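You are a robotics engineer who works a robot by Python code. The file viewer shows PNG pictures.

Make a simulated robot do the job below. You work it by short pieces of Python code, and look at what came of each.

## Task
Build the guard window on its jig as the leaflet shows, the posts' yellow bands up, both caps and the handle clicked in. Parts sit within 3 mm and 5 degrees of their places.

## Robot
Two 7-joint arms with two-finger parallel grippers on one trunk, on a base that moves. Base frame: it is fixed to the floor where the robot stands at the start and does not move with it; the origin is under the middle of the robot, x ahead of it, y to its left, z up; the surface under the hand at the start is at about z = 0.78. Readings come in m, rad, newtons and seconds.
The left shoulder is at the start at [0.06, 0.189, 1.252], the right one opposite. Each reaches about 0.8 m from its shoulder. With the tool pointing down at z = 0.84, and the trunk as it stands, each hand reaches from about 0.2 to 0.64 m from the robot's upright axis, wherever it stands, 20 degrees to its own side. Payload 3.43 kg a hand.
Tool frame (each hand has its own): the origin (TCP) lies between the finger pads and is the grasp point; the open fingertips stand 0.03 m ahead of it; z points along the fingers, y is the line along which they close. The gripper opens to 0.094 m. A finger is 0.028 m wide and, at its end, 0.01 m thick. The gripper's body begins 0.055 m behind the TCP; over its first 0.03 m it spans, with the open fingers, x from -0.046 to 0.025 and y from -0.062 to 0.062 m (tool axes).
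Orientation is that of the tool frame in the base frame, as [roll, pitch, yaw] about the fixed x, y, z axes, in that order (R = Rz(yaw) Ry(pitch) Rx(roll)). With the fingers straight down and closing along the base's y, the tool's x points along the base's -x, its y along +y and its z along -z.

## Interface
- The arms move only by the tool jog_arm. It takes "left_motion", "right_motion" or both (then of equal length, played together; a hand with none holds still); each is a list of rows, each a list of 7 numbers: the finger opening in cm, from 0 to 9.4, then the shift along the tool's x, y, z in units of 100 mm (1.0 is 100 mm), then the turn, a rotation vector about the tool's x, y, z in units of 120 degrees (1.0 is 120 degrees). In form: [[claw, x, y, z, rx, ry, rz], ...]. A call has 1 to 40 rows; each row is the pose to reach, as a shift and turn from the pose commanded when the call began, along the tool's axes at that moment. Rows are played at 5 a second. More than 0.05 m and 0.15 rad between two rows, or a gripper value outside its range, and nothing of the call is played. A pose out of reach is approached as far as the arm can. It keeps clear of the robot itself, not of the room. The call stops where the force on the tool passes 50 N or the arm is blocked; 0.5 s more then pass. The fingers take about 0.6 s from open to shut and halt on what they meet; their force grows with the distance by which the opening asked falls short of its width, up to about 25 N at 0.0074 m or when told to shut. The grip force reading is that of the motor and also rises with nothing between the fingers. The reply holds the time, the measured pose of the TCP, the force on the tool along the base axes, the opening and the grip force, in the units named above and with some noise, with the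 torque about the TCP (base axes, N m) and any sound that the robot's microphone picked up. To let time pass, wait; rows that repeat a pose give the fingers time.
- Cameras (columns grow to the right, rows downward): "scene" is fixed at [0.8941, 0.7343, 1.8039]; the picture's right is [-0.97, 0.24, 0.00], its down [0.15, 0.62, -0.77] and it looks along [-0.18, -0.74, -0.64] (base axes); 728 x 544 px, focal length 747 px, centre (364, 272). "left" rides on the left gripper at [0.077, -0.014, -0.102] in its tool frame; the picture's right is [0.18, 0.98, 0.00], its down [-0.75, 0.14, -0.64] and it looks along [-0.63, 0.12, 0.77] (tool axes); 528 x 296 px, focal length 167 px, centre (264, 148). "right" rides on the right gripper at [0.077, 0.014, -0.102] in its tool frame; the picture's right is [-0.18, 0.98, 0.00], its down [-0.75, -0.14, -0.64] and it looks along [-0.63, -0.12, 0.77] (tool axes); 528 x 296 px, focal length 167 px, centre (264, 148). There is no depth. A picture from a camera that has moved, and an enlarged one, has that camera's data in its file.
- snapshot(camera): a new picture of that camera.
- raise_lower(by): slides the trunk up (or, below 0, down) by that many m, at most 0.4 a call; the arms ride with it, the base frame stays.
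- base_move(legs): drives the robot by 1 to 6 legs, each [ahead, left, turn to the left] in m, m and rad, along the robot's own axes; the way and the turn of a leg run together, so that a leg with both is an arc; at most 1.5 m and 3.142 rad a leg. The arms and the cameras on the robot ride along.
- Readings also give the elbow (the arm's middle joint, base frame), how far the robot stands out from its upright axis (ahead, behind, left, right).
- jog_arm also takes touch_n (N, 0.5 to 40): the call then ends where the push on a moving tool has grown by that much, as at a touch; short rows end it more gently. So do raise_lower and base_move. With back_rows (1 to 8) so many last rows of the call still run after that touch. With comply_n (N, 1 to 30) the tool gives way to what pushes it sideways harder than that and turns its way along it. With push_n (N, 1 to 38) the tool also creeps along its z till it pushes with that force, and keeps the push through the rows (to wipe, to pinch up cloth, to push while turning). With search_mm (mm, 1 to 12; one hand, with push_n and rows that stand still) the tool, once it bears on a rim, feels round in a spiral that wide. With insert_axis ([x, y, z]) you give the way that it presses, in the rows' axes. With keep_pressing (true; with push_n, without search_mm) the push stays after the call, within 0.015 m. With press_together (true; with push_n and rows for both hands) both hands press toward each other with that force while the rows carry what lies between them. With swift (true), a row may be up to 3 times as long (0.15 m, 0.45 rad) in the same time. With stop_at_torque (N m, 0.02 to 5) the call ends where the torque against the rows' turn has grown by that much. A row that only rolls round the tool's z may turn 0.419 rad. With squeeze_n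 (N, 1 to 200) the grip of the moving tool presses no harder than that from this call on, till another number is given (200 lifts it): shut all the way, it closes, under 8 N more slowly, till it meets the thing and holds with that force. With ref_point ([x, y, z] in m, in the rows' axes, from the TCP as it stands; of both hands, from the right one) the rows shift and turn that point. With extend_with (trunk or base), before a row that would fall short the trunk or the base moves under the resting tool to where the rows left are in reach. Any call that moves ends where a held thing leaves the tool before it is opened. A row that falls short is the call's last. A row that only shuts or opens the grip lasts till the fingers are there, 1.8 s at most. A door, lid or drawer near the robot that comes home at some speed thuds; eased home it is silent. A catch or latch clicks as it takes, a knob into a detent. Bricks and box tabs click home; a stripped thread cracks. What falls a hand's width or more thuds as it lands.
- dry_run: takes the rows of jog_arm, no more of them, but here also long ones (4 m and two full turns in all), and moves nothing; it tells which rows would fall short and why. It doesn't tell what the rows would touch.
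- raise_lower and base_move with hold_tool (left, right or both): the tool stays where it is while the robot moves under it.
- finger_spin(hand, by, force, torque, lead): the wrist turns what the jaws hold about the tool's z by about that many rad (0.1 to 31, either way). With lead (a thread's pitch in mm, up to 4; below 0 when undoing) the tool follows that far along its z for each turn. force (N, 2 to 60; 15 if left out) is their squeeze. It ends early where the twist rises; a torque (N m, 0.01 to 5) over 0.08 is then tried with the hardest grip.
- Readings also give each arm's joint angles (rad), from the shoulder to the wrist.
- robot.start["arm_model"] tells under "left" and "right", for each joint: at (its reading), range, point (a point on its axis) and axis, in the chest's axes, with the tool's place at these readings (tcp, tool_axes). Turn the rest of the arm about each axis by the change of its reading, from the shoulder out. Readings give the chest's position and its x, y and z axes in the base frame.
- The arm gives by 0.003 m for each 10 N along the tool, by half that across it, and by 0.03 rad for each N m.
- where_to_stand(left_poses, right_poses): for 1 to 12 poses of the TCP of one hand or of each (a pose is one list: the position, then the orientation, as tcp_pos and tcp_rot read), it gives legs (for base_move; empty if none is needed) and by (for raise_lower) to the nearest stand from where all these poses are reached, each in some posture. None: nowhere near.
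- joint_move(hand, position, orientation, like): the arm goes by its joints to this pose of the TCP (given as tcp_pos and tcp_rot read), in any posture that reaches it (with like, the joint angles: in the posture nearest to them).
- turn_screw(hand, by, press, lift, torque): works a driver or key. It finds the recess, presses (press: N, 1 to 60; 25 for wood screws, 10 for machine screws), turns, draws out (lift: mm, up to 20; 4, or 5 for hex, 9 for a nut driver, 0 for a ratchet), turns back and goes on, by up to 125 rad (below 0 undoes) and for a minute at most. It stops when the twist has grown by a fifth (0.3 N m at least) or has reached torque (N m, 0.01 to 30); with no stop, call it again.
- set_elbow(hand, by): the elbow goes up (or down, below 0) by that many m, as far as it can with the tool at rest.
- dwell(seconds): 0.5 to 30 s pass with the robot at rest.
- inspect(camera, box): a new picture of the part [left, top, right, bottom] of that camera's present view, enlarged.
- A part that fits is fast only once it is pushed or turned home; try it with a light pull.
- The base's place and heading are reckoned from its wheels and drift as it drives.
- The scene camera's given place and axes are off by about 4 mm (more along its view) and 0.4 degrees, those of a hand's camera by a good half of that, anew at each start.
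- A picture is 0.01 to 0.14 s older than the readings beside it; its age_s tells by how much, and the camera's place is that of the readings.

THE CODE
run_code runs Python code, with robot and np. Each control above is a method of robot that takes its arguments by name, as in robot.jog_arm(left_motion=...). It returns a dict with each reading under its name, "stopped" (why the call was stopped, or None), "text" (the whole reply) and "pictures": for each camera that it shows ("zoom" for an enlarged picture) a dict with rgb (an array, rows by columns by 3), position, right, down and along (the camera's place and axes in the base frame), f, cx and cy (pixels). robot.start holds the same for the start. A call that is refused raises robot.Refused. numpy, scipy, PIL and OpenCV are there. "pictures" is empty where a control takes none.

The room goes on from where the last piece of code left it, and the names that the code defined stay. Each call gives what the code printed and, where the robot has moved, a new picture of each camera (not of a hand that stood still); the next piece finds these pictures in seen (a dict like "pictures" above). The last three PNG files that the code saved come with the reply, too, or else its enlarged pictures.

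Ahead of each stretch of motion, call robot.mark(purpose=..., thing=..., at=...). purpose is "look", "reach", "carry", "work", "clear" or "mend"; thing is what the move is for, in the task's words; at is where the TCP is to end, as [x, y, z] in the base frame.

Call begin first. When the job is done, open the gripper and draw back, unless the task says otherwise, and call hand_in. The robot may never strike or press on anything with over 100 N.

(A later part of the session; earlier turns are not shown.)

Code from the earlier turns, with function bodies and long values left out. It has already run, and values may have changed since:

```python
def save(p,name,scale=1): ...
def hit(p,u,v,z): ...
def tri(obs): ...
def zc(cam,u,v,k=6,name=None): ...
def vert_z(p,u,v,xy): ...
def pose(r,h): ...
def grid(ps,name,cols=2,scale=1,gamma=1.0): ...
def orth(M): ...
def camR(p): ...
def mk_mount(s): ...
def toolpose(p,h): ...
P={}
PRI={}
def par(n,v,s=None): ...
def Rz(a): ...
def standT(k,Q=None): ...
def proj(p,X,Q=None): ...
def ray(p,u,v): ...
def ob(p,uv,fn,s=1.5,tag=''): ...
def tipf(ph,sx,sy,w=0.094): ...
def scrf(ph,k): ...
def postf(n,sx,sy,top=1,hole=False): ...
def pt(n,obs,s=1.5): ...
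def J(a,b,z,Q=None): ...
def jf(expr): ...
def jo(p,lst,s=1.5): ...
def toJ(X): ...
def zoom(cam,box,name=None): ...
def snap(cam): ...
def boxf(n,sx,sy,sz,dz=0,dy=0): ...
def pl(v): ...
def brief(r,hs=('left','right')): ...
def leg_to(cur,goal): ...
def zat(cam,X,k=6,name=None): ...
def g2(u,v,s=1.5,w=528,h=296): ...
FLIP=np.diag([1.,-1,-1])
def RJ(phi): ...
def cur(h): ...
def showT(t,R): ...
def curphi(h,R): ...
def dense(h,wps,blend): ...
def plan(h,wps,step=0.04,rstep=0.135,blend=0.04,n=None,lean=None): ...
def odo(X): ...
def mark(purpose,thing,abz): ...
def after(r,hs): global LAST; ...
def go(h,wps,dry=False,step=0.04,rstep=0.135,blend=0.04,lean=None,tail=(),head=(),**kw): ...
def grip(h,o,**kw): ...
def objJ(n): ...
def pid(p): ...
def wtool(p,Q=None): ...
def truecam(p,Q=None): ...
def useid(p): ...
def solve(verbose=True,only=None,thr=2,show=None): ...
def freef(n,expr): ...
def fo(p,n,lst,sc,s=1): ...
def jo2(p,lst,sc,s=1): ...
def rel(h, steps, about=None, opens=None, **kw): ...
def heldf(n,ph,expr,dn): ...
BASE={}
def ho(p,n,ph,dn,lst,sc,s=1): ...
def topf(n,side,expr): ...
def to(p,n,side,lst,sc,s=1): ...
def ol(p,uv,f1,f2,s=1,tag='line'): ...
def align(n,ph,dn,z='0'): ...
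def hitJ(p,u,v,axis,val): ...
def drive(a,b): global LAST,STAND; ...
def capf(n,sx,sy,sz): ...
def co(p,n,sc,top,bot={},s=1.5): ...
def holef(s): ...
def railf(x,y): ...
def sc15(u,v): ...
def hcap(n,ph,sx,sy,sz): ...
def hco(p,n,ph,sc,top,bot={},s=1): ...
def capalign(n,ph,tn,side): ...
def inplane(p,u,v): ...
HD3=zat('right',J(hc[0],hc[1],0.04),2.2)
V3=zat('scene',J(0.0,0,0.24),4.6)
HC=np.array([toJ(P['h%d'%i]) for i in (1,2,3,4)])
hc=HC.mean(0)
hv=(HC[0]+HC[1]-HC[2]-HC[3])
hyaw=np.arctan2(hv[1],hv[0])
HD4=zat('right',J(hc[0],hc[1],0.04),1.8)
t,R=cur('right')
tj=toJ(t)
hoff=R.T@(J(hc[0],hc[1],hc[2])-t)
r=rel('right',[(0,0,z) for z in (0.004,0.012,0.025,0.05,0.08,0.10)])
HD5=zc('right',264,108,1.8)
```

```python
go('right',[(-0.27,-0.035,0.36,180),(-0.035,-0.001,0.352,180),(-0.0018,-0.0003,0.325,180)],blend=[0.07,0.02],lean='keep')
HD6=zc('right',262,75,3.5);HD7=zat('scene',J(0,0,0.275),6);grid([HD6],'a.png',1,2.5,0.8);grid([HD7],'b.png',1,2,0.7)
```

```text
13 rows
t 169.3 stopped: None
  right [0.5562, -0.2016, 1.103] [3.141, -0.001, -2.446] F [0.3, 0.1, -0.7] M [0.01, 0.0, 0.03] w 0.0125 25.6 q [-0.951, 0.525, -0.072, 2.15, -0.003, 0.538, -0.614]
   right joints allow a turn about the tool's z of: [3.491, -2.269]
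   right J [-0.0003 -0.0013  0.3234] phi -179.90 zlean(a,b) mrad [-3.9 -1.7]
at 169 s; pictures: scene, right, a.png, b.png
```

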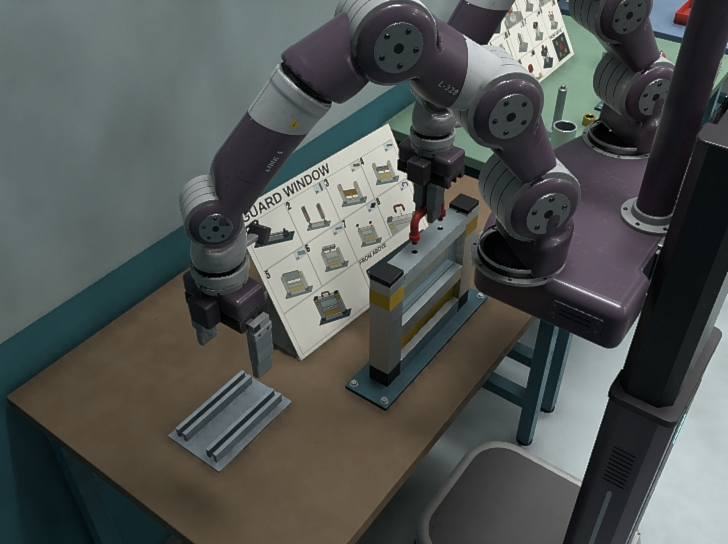

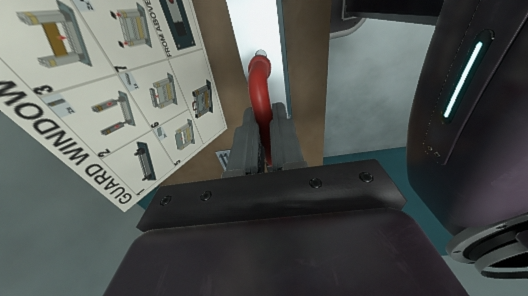

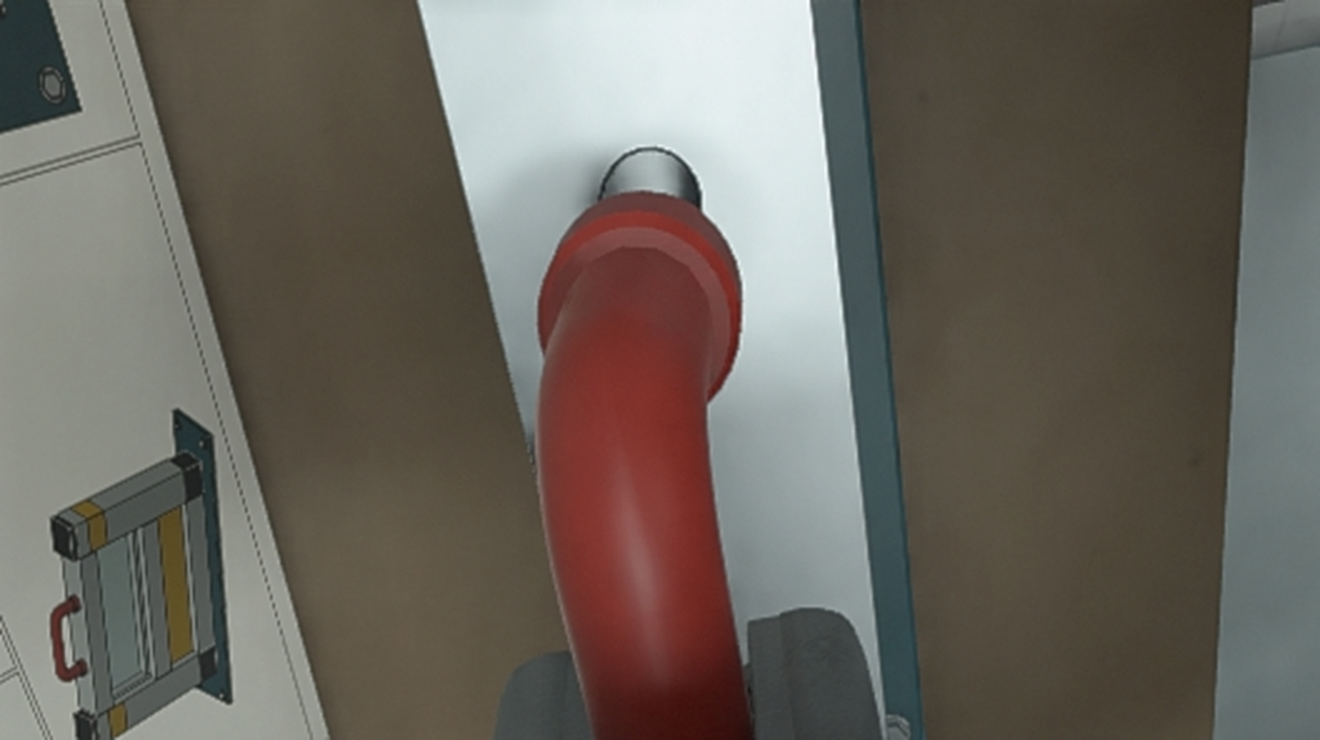

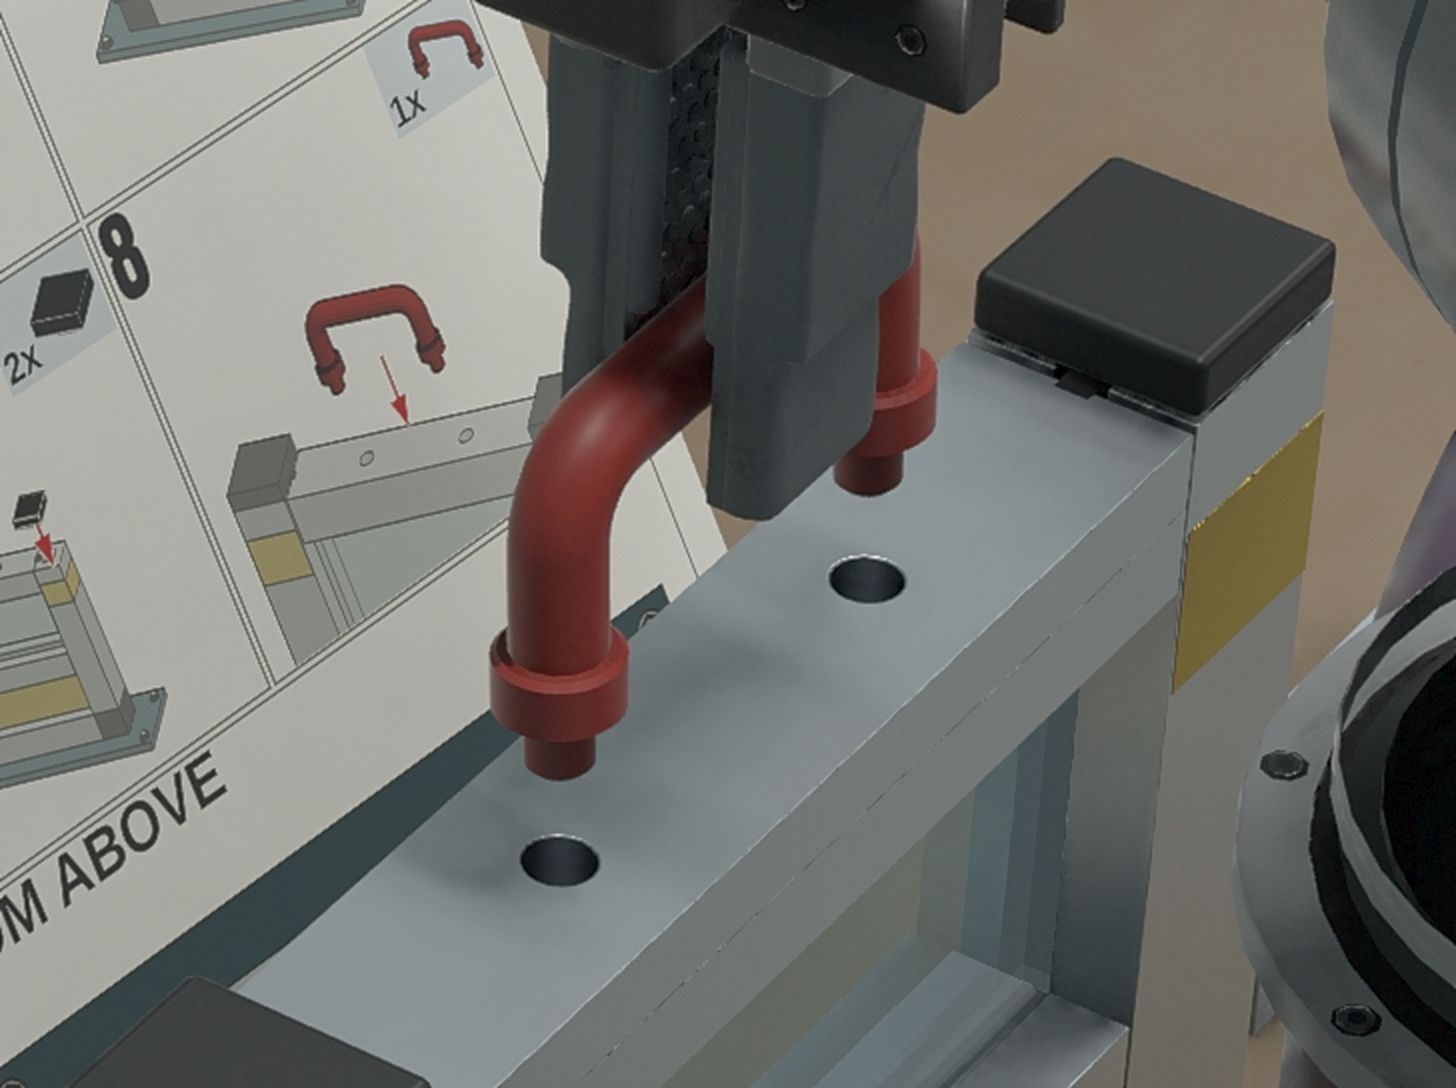

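```python
def oc(p,uvs,sc,cf,rf,s=1,tag='circ'):
    for uv in uvs:
        uv=np.array(uv,float)/sc
        def f(Q,uv=uv):
            o,R=truecam(p,Q);d=R@[(uv[0]-p['cx'])/p['f'],(uv[1]-p['cy'])/p['f'],1];c=cf(Q);X=o+d*(c[2]-o[2])/d[2]-c
            return c+X/np.linalg.norm(X)*rf(Q)
        ob(p,uv,f,s,tag)
par('rp2',[-0.0004,-0.0003,0,0.244],[.002,.002,.02,.0005])
def railf2(x,y):
    def f(Q):
        a=Q['rp2'];d=Q['topd'];v=Rz(a[2])@[x*d[0] if abs(x)==1 else x,y*d[1],0];return J(a[0]+v[0],a[1]+v[1],a[3],Q)
    return f
par('hand',[0.0095,0.0048,0.0075,0.010,0.0055],[.001,.001,.001,.003,.001]) # collar r, pin r, collar h, pin len, hole r
BASE['hh']=(Rz(np.pi)@FLIP).T;par('hh',[0.0012,0,-0.0509,0,-0.002,0],[.001,.001,.001,.02,.01,.003]);useid(HD6)
def HF(ph,e): return heldf('hh',ph,e,'hand')
def hand_obs(p,ph,sc,Lc=None,Lp=None,Rc=None,Rp=None):
    if Lc: oc(p,Lc,sc,HF(ph,'.04,0,0'),lambda Q:Q['hand'][0],0.8,'Lc')
    if Rc: oc(p,Rc,sc,HF(ph,'-.04,0,0'),lambda Q:Q['hand'][0],0.8,'Rc')
    if Lp: oc(p,Lp,sc,HF(ph,".04,0,-Q['hand'][3]"),lambda Q:Q['hand'][1],0.8,'Lp')
    if Rp: oc(p,Rp,sc,HF(ph,"-.04,0,-Q['hand'][3]"),lambda Q:Q['hand'][1],0.8,'Rp')
hand_obs(HD7,HD6,2,Lc=[(490,698),(559,742),(628,700)],Lp=[(524,757),(559,780),(595,758)],Rc=[(935,418),(872,456)],Rp=[(834,473),(868,496),(903,476)])
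oc(HD7,[(520,861),(600,861),(560,834),(560,887)],2,railf2(0.04,0),lambda Q:Q['hand'][4],0.8,'hl')
oc(HD7,[(829,579),(906,580),(867,555),(868,603)],2,railf2(-0.04,0),lambda Q:Q['hand'][4],0.8,'hr')
ob(HD7,(1191/2,438/2),railf2(-1,1),1,'rp2')
oc(HD6,[(598,198),(612,166),(650,147),(688,165),(703,205)],2.5,railf2(-0.04,0),lambda Q:Q['hand'][4],0.8,'hh')
oc(HD6,[(640,190),(600,201),(690,205)],2.5,HF(HD6,'-.04,0,0'),lambda Q:Q['hand'][0],0.8,'cb')
oc(HD6,[(640,210),(538,315),(743,305),(727,380)],2.5,HF(HD6,"-.04,0,Q['hand'][2]"),lambda Q:Q['hand'][0],0.8,'ct')
for uv,s_ in [((417,2),-1),((520,410),-1),((810,2),1),((884,735),1)]: ol(HD6,g2(*uv,2.5),railf2(1,s_),railf2(-1,s_),0.8)
solve(thr=1.8,show=['hh','hand','rp2',pid(HD6)])
def halign(ph):
    A=toJ(HF(ph,'.04,0,-.012')(P));B=toJ(HF(ph,'-.04,0,-.012')(P));T=toJ(HF(ph,'0,0,.988')(P));gl=toJ(railf2(0.04,0)(P));gr=toJ(railf2(-0.04,0)(P))
    c=(A+B)/2;v=(A-B)/0.08;rv=np.array([(T-c)[1],v[2],(gl[1]-gr[1])/0.08-v[1]]);print('pins',A,B,'holes',gl,gr,'shift',(gl+gr)/2-c,'turn',rv);return c,(gl+gr)/2-c,rv
c,d,rv=halign(HD6)
assert np.abs(d[:2]).max()<0.004 and np.abs(rv).max()<0.03
r=rel('right',[(d[0]*0.5,d[1]*0.5,-0.004,*(rv*0.5)),(d[0]*0.7,d[1]*0.7,d[2]+0.006,*(rv*0.7)),(d[0]*0.7,d[1]*0.7,d[2]+0.003,*(rv*0.7))],about=c)
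HD6b=zc('right',262,75,3.5);HD7=zat('scene',J(0,0,0.275),6);grid([HD6b],'a.png',1,2.5,0.8);grid([HD7],'b.png',1,2,0.7)
halign(HD6b)
```

```text
rp2 [-0.0009 -0.0005 -0.0038  0.2438] +- [0.0004 0.0003 0.0022 0.0004]
hand [0.0095 0.0049 0.0078 0.0101 0.0057] +- [0.0001 0.0001 0.0006 0.0003 0.0001]
hh [ 0.0008  0.0019 -0.0501  0.0317  0.0011 -0.0006] +- [0.0002 0.0001 0.0006 0.0123 0.0036 0.0021]
e79 [ 0.0013 -0.0003  0.0001  0.     -0.0004  0.0003] +- [0.0003 0.0004 0.0005 0.0015 0.0015 0.0013]
[('L+w,-w,ht', [-0.1, -2.5]), ('-L-w,w,ht', [0.3, -2.6]), ('hm-l,w,0', [-0.2, 3.1]), ('tipq', [1.5, 0.1]), ('line', [-1.1, -0.1]), ('rp', [1.9, 1.2]), ('hc1B', [-3.0, 0.2]), ('rp2', [1.6, -1.8])]
pins [ 0.0412 -0.0003  0.2614] [-0.0388 -0.0004  0.2618] holes [ 0.0391 -0.0006  0.2438] [-0.0409 -0.0003  0.2438] shift [-0.0021 -0.0001 -0.0178] turn [-0.0298 -0.0047 -0.005 ]
t 170.2 stopped: None
  right [0.5521, -0.2026, 1.0889] [-3.121, 0.006, -2.453] F [0.2, 0.7, -1.3] M [0.01, -0.01, -0.01] w 0.0125 24.7 q [-0.956, 0.534, -0.047, 2.175, -0.028, 0.464, -0.581]
   right joints allow a turn about the tool's z of: [3.491, -2.443]
   right J [-0.0024 -0.0007  0.3111] phi 179.73 zlean(a,b) mrad [  5.4 -18.9]
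pins [0.0387 0.0002 0.2491] [-0.0413  0.0006  0.2488] holes [ 0.0391 -0.0006  0.2438] [-0.0409 -0.0003  0.2438] shift [ 0.0004 -0.0009 -0.0052] turn [-0.0128  0.0043  0.0014]
at 170 s; pictures: scene, right, a.png, b.png
```

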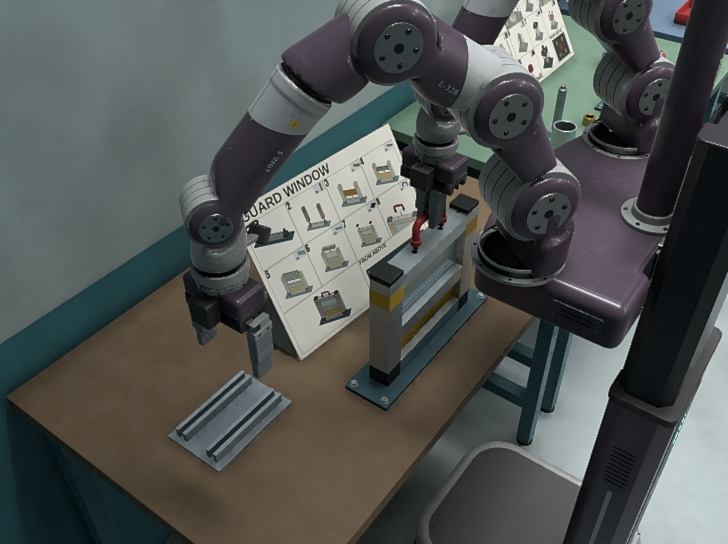

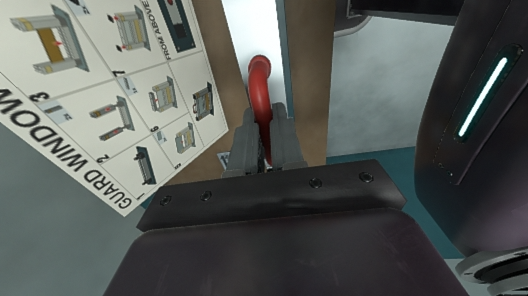

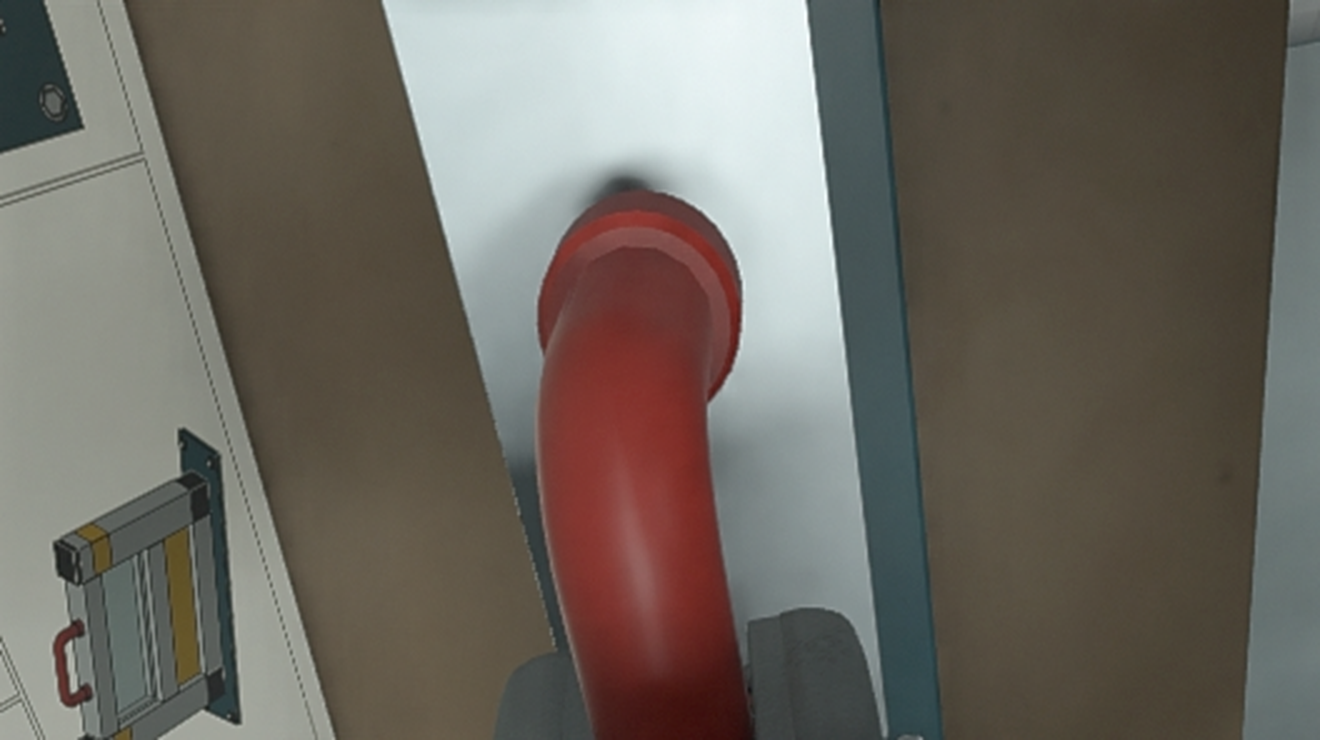

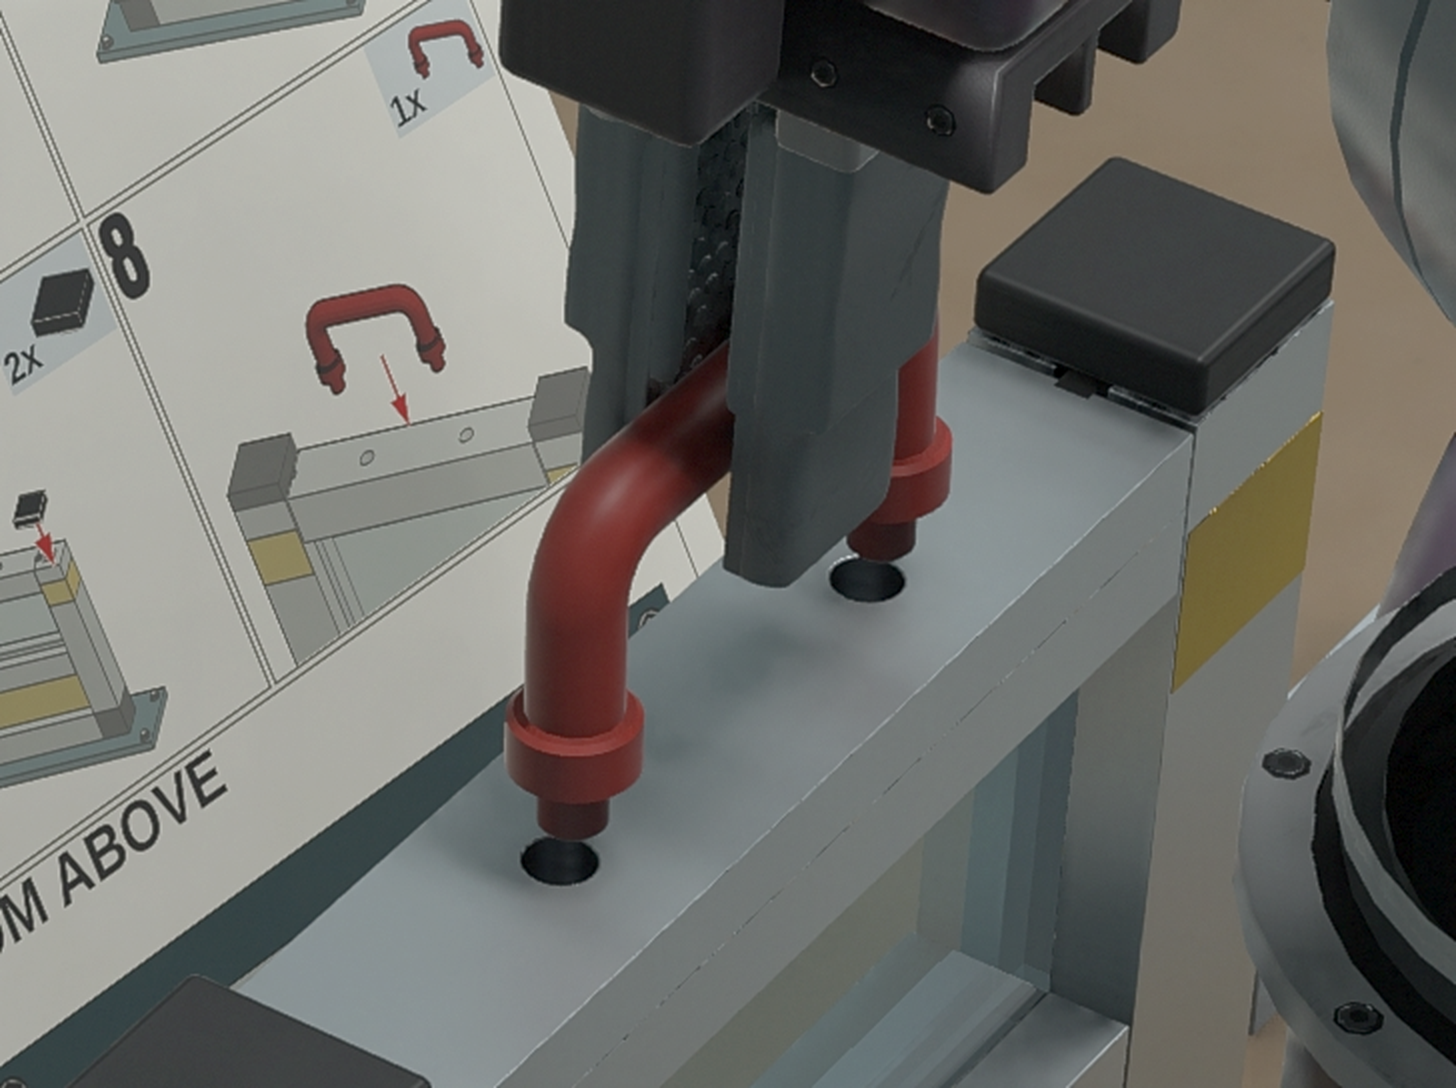

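```python
useid(HD6b);PRI['hh'][1][3]=0.06;PRI['hh'][1][1]=0.003
hand_obs(HD7,HD6b,2,Lc=[(504,760),(573,804),(642,762)],Lp=[(537,817),(573,841),(609,818)],Rc=[(949,482),(885,522)],Rp=[(846,538),(880,561),(915,541)])
oc(HD7,[(520,860),(600,860),(560,886)],2,railf2(0.04,0),lambda Q:Q['hand'][4],0.8,'hl')
oc(HD7,[(829,579),(906,580),(868,602)],2,railf2(-0.04,0),lambda Q:Q['hand'][4],0.8,'hr')
ol(HD7,(577/2,640/2),HF(HD6b,'.04,0,0'),HF(HD6b,'.04,0,.03'),0.6)
ol(HD6b,(665/2.5,690/2.5),HF(HD6b,'.04,0,.0375'),HF(HD6b,'-.04,0,.0375'),1.0)
for uv,s_ in [((383,2),-1),((552,640),-1),((806,2),1),((886,735),1)]: ol(HD6b,g2(*uv,2.5),railf2(1,s_),railf2(-1,s_),0.8)
solve(thr=1.8,show=['hh','hand','rp2',pid(HD6b)])
c,d,rv=halign(HD6b)
assert np.abs(d[:2]).max()<0.003 and np.abs(rv).max()<0.05
r=rel('right',[(d[0]*0.6,d[1]*0.6,-0.002,*(rv*0.5)),(d[0]*0.8,d[1]*0.8,d[2],*(rv*0.7))],about=c)
HD6c=zc('right',262,75,3.5);HD7=zat('scene',J(0,0,0.275),6);grid([HD6c],'a.png',1,2.5,0.8);grid([HD7],'b.png',1,2,0.7)
halign(HD6c)
```

```text
rp2 [-0.0008 -0.0004 -0.0033  0.2439] +- [0.0004 0.0002 0.0017 0.0003]
hand [0.0095 0.0049 0.0074 0.01   0.0056] +- [0.0001 0.0001 0.0006 0.0002 0.0001]
hh [ 0.0008  0.002  -0.0498  0.0532  0.0011  0.    ] +- [0.0002 0.0001 0.0005 0.0051 0.0027 0.0018]
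e80 [-0.0002 -0.     -0.0001 -0.0002  0.0001  0.0005] +- [0.0003 0.0004 0.0004 0.0014 0.0014 0.0013]
[('L+w,-w,ht', [-0.1, -2.5]), ('-L-w,w,ht', [0.3, -2.6]), ('hm-l,w,0', [-0.2, 3.0]), ('tipq', [1.5, 0.1]), ('line', [-1.1, -0.1]), ('rp', [1.9, 1.2]), ('hc1B', [-3.0, 0.2]), ('rp2', [1.5, -1.9])]
pins [0.0385 0.0007 0.2493] [-0.0415  0.0011  0.2489] holes [ 0.0392 -0.0005  0.2439] [-0.0408 -0.0003  0.2439] shift [ 0.0007 -0.0013 -0.0052] turn [-0.0342  0.0042  0.0007]
t 171.0 stopped: None
  right [0.5519, -0.2022, 1.0851] [-3.096, -0.002, -2.453] F [0.7, 0.1, -0.6] M [0.02, 0.0, 0.01] w 0.0125 25.0 q [-0.974, 0.539, -0.037, 2.18, -0.094, 0.435, -0.503]
   right joints allow a turn about the tool's z of: [3.491, -2.443]
   right J [-0.003   0.0017  0.3042] phi 179.67 zlean(a,b) mrad [ -1.1 -46.4]
pins [0.0377 0.0013 0.2423] [-0.0423  0.0017  0.2425] holes [ 0.0392 -0.0005  0.2439] [-0.0408 -0.0003  0.2439] shift [ 0.0015 -0.0019  0.0015] turn [-0.0068 -0.0019  0.0024]
at 171 s; pictures: scene, right, a.png, b.png
```

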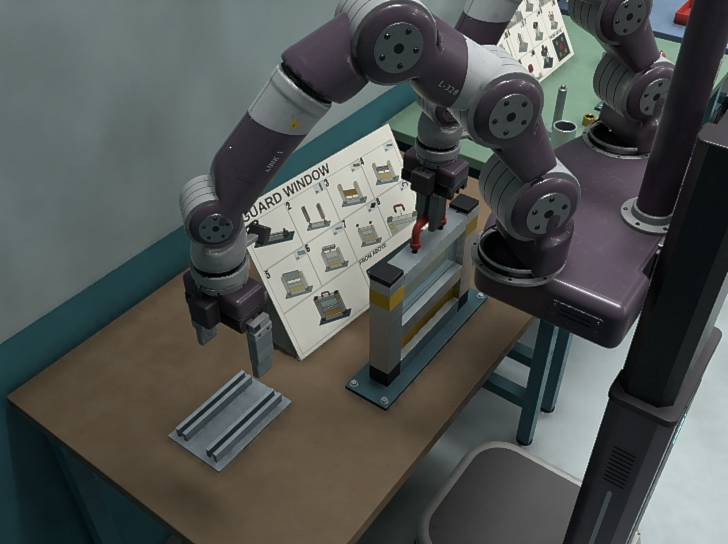

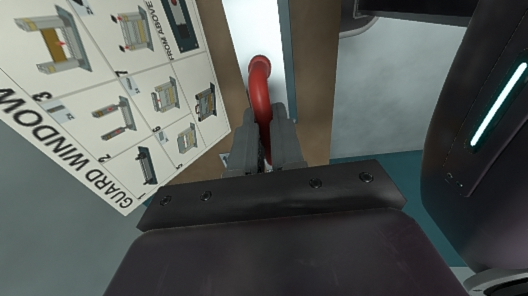

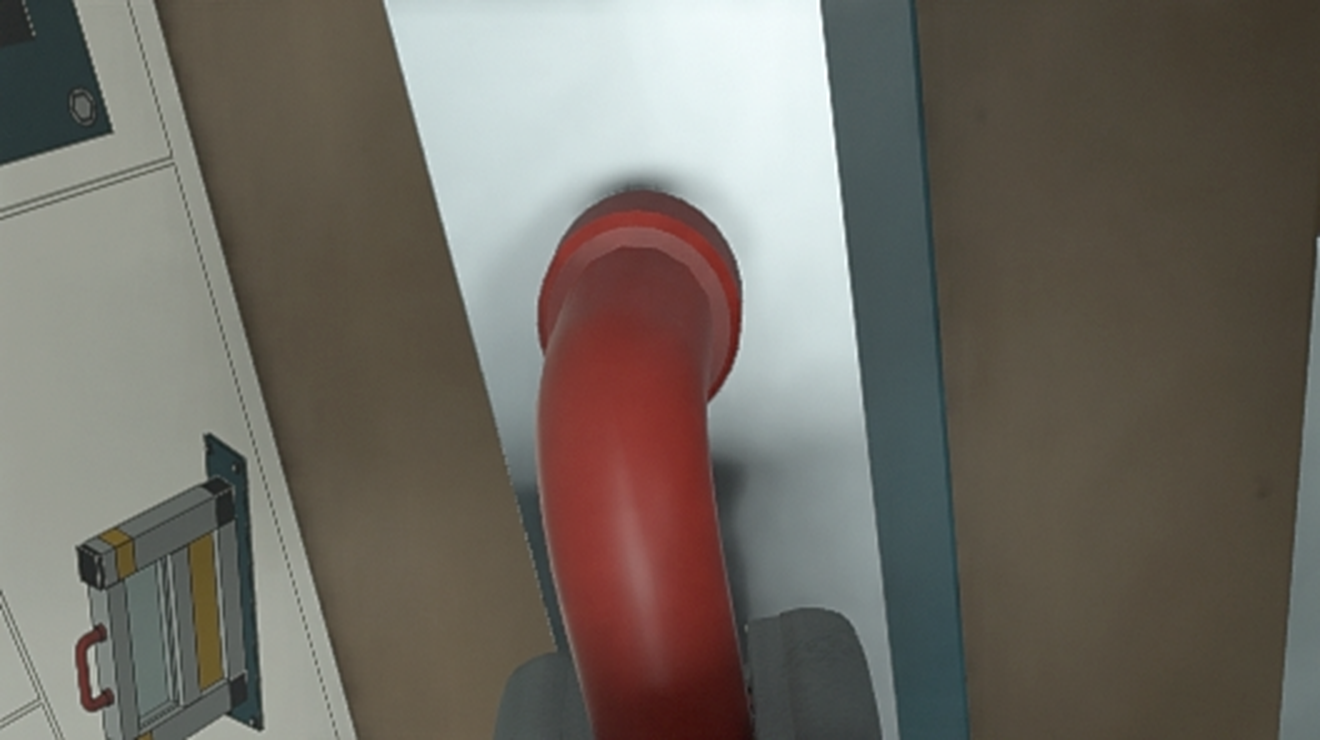

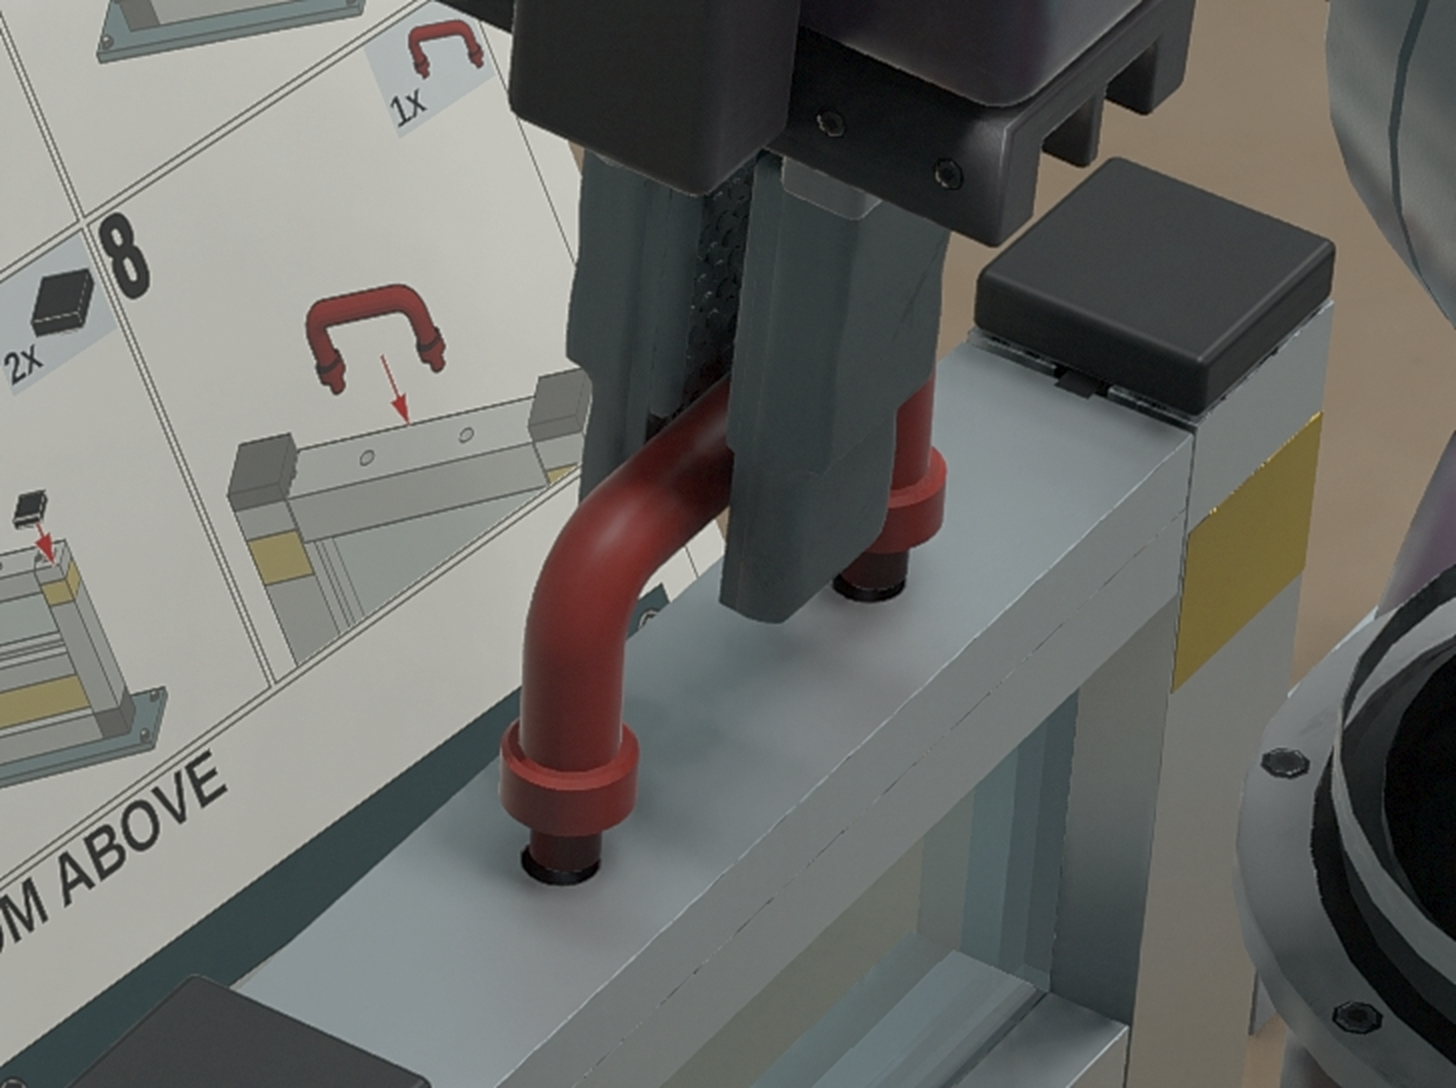

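```python
useid(HD6c);PRI[pid(HD6c)][1][:3]=0.0015
hand_obs(HD7,HD6c,2,Lc=[(498,793),(566,836),(636,795)],Lp=[(530,849),(566,872),(602,850)],Rc=[(943,512),(878,552)],Rp=[(838,568),(872,590),(908,570)])
for uv,s_ in [((385,2),-1),((555,640),-1),((820,2),1),((899,735),1)]: ol(HD6c,g2(*uv,2.5),railf2(1,s_),railf2(-1,s_),0.8)
solve(thr=1.8,show=[pid(HD6c)])
c,d,rv=halign(HD6c)
assert np.abs(d[:2]).max()<0.002
mark('work','handle',(0,0,0.294))
r=rel('right',[(d[0]*0.9,d[1]*0.9,-z) for z in np.r_[0.0003,np.arange(0.0015,0.0256,0.0015)]],touch_n=30)
HD6d=zc('right',262,75,3.5);HD7=zat('scene',J(0,0,0.275),6);grid([HD6d],'a.png',1,2,0.8);grid([HD7],'b.png',1,2,0.7)
halign(HD6d)
```

```text
e81 [ 0.0014 -0.0013  0.0003 -0.0001 -0.      0.0001] +- [0.0003 0.0005 0.0005 0.0015 0.0014 0.0013]
[('L+w,-w,ht', [-0.1, -2.5]), ('-L-w,w,ht', [0.3, -2.6]), ('hm-l,w,0', [-0.2, 3.0]), ('tipq', [1.5, 0.1]), ('line', [-1.1, -0.1]), ('rp', [1.9, 1.1]), ('hc1B', [-3.0, 0.2]), ('rp2', [1.4, -2.0])]
pins [ 0.038  -0.0006  0.2426] [-0.042  -0.0002  0.2428] holes [ 0.0392 -0.0005  0.2439] [-0.0408 -0.0003  0.2439] shift [ 0.0013 -0.      0.0012] turn [-0.0072 -0.002   0.0025]
t 174.9 stopped: stopped in row 17 (right hand): the force on the tool changed by as much as was asked; the commanded pose now lies on the row's line, as far along as the tool got
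  right [0.5532, -0.2, 1.0733] [-3.091, 0.002, -2.453] F [1.5, 1.2, 1.1] M [0.05, -0.04, -0.01] w 0.0125 24.8 q [-0.977, 0.56, -0.017, 2.173, -0.108, 0.396, -0.485]
   right joints allow a turn about the tool's z of: [3.491, -2.443] | heard: snap | stopped in row 17 (right hand): the force on the tool changed by as much as was asked; the commanded pose now lies on the row's line, as far along as the tool got
   right J [-0.0007  0.0015  0.2948] phi 179.74 zlean(a,b) mrad [  1.4 -53.5]
pins [0.0402 0.0006 0.2329] [-0.0398  0.001   0.2329] holes [ 0.0392 -0.0005  0.2439] [-0.0408 -0.0003  0.2439] shift [-0.0009 -0.0012  0.011 ] turn [-0.0002  0.0005  0.0013]
at 175 s; pictures: scene, right, a.png, b.png
```

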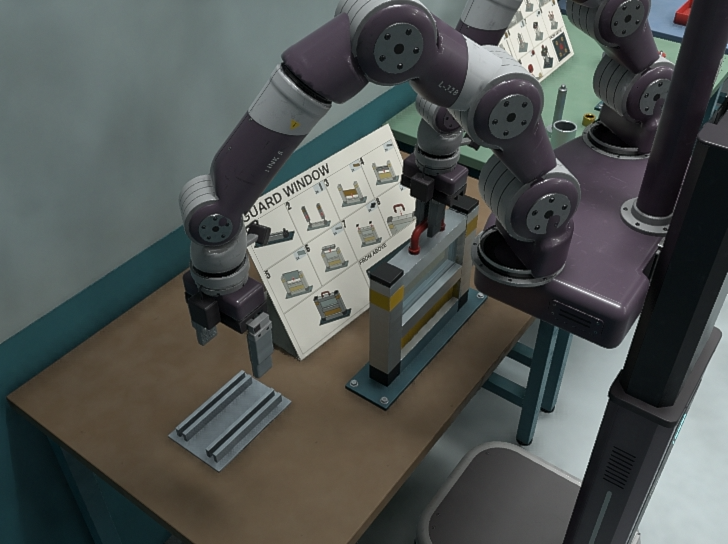

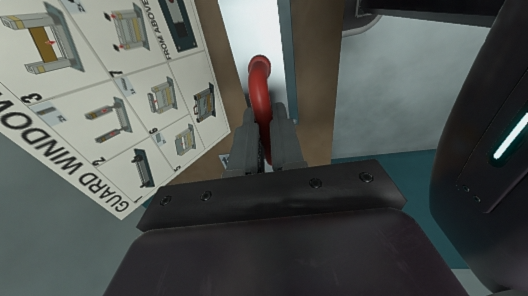

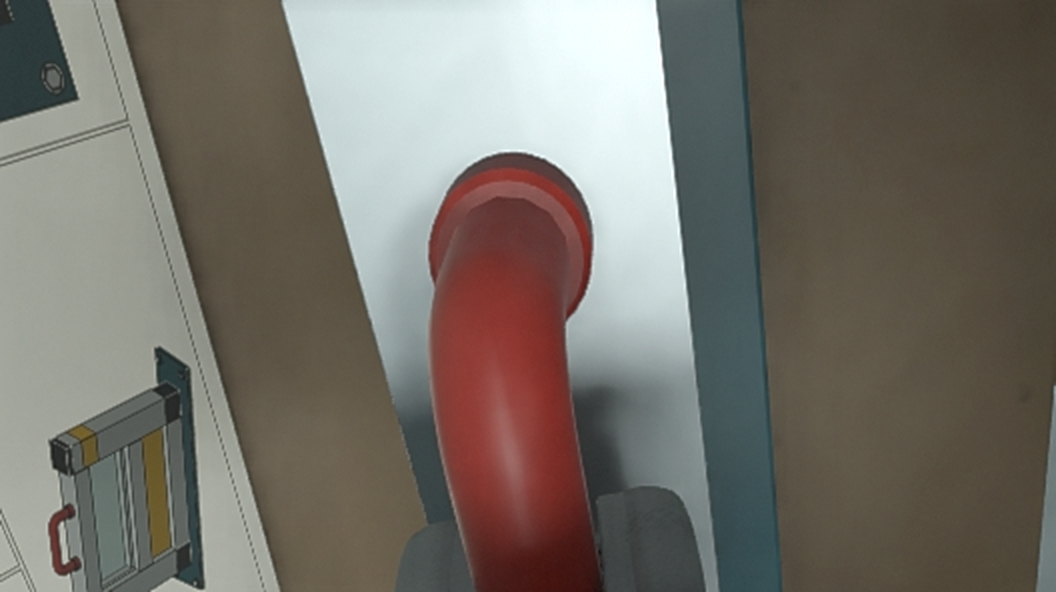

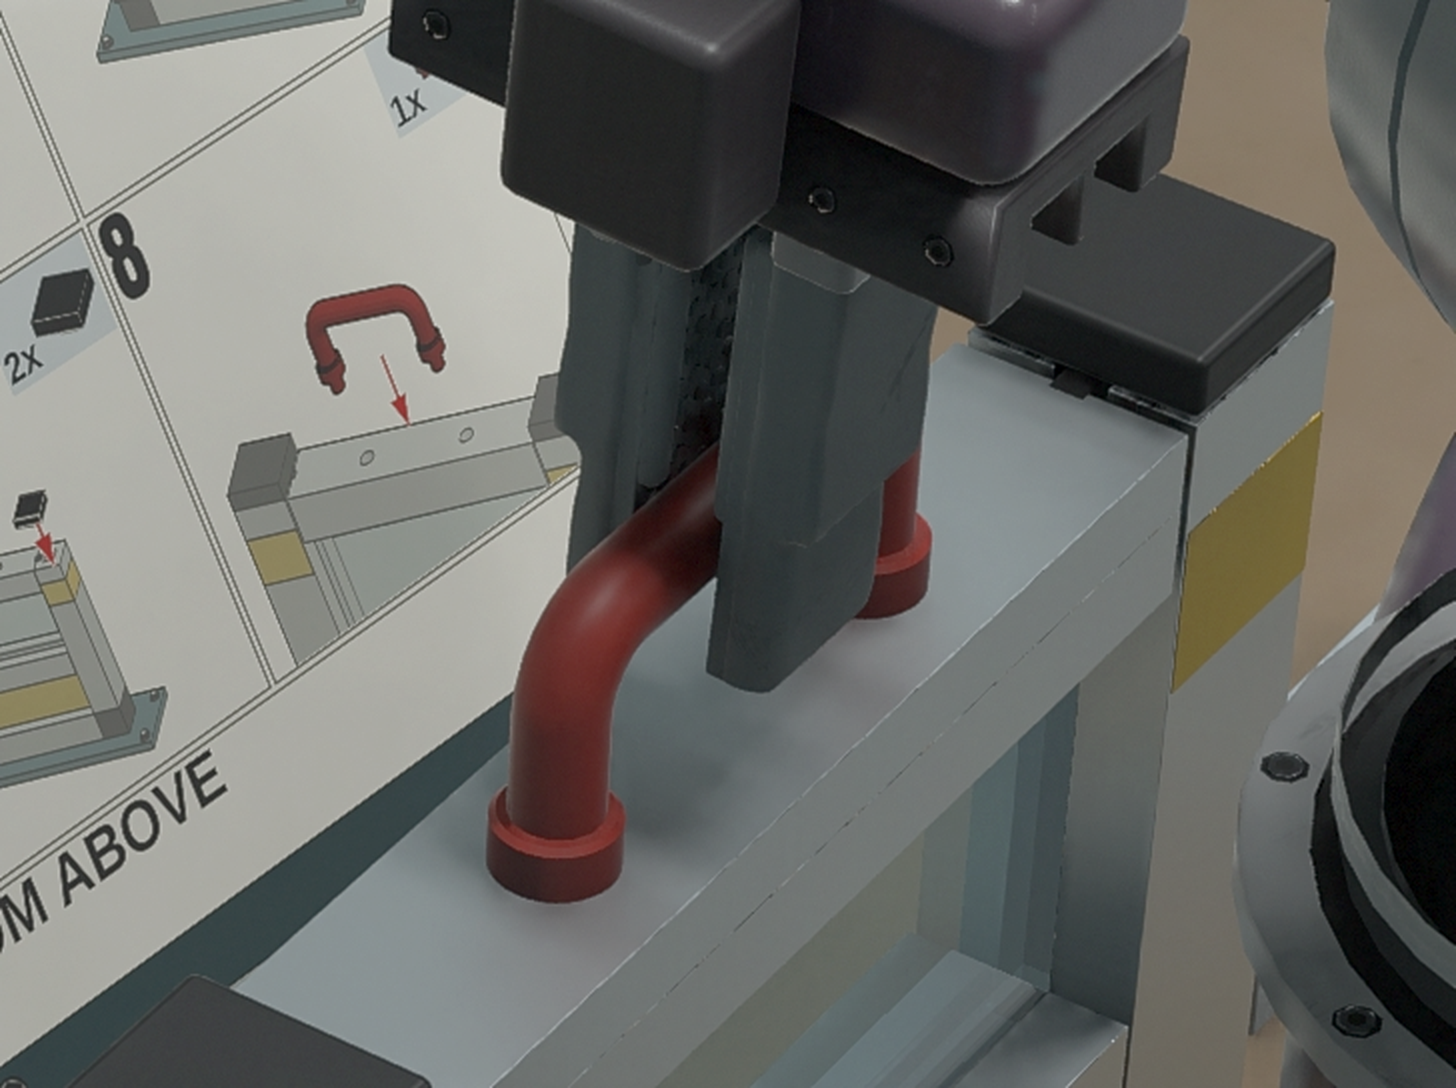

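```python
r=rel('right',[(0,0,0.001),(0,0,0.0018),(0,0,0.0018),(0,0,0.0018)])
HD7=zat('scene',J(0,0,0.275),6);grid([HD7],'b.png',1,2,0.7)
```

```text
t 175.8 stopped: None
  right [0.552, -0.2006, 1.0739] [-3.098, -0.003, -2.452] F [0.1, 0.3, -4.3] M [0.04, -0.08, 0.0] w 0.0125 24.4 q [-0.974, 0.56, -0.017, 2.171, -0.096, 0.405, -0.499]
   right joints allow a turn about the tool's z of: [3.491, -2.443]
   right J [-0.0023  0.0001  0.2937] phi 179.66 zlean(a,b) mrad [ -1.6 -43.4]
at 176 s; pictures: scene, b.png
```

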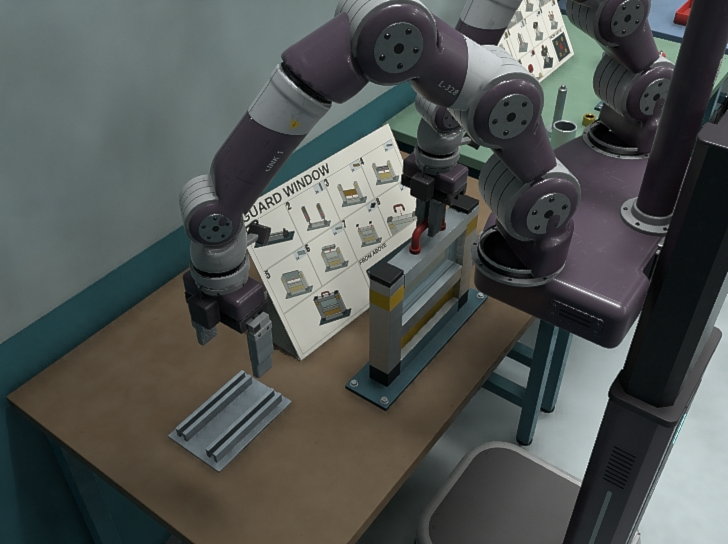

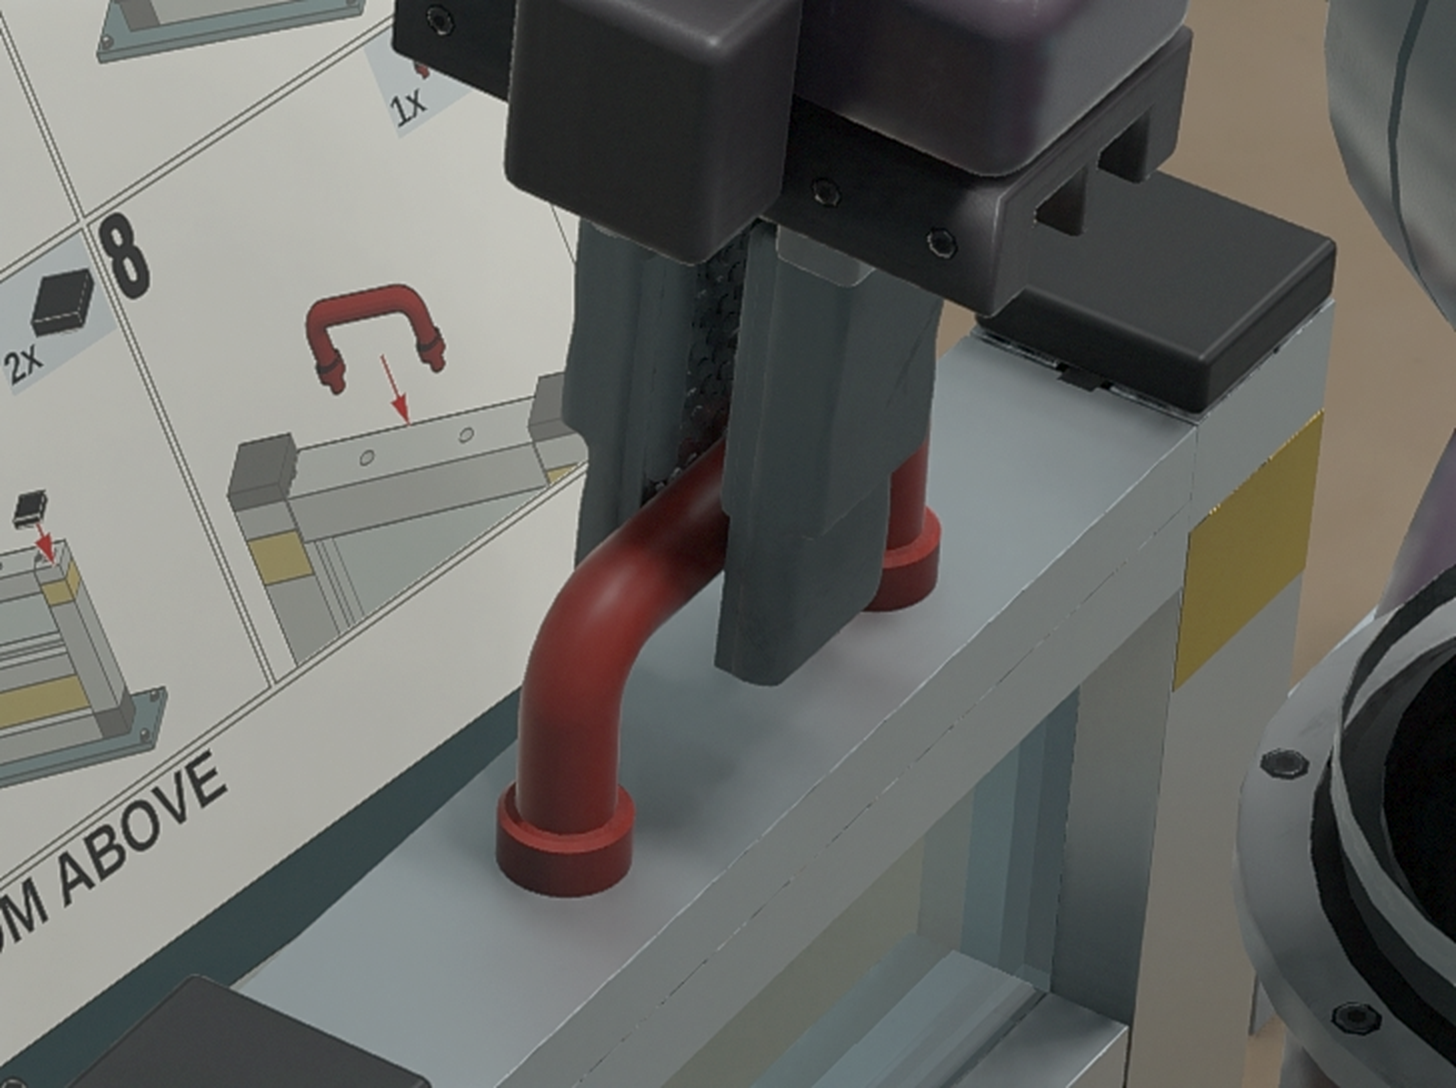

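```python
mark('clear','handle',(-0.28,-0.08,0.37))
go('right',[(-0.002,0.002,0.37,180,7.0),(-0.28,-0.08,0.37,180,9.0)],head=(4.0,4.5),blend=0.028)
F1=zat('scene',J(0,0,0.25),4.5);F2=zat('scene',J(0,0,0.09),4.5);F3=snap('right')
grid([F1],'a.png',1,1.5,0.7);grid([F2],'b.png',1,1.5,0.7);grid([zat('right',J(-0.08,0,0.17),2)],'c.png',1,2.5,0.7)
```

```text
13 rows
t 179.0 stopped: None
  right [0.3938, -0.441, 1.1524] [-3.14, 0.002, -2.441] F [-0.4, -0.4, 0.8] M [0.02, -0.04, -0.01] w 0.0893 0.2 q [-0.019, 0.22, -0.024, 2.347, 0.007, 0.595, -1.559]
   right joints allow a turn about the tool's z of: [4.538, -1.396]
   right J [-0.2776 -0.0825  0.3727] phi -179.67 zlean(a,b) mrad [ 4.  -2.3]
at 179 s; pictures: scene, right, a.png, b.png, c.png
```

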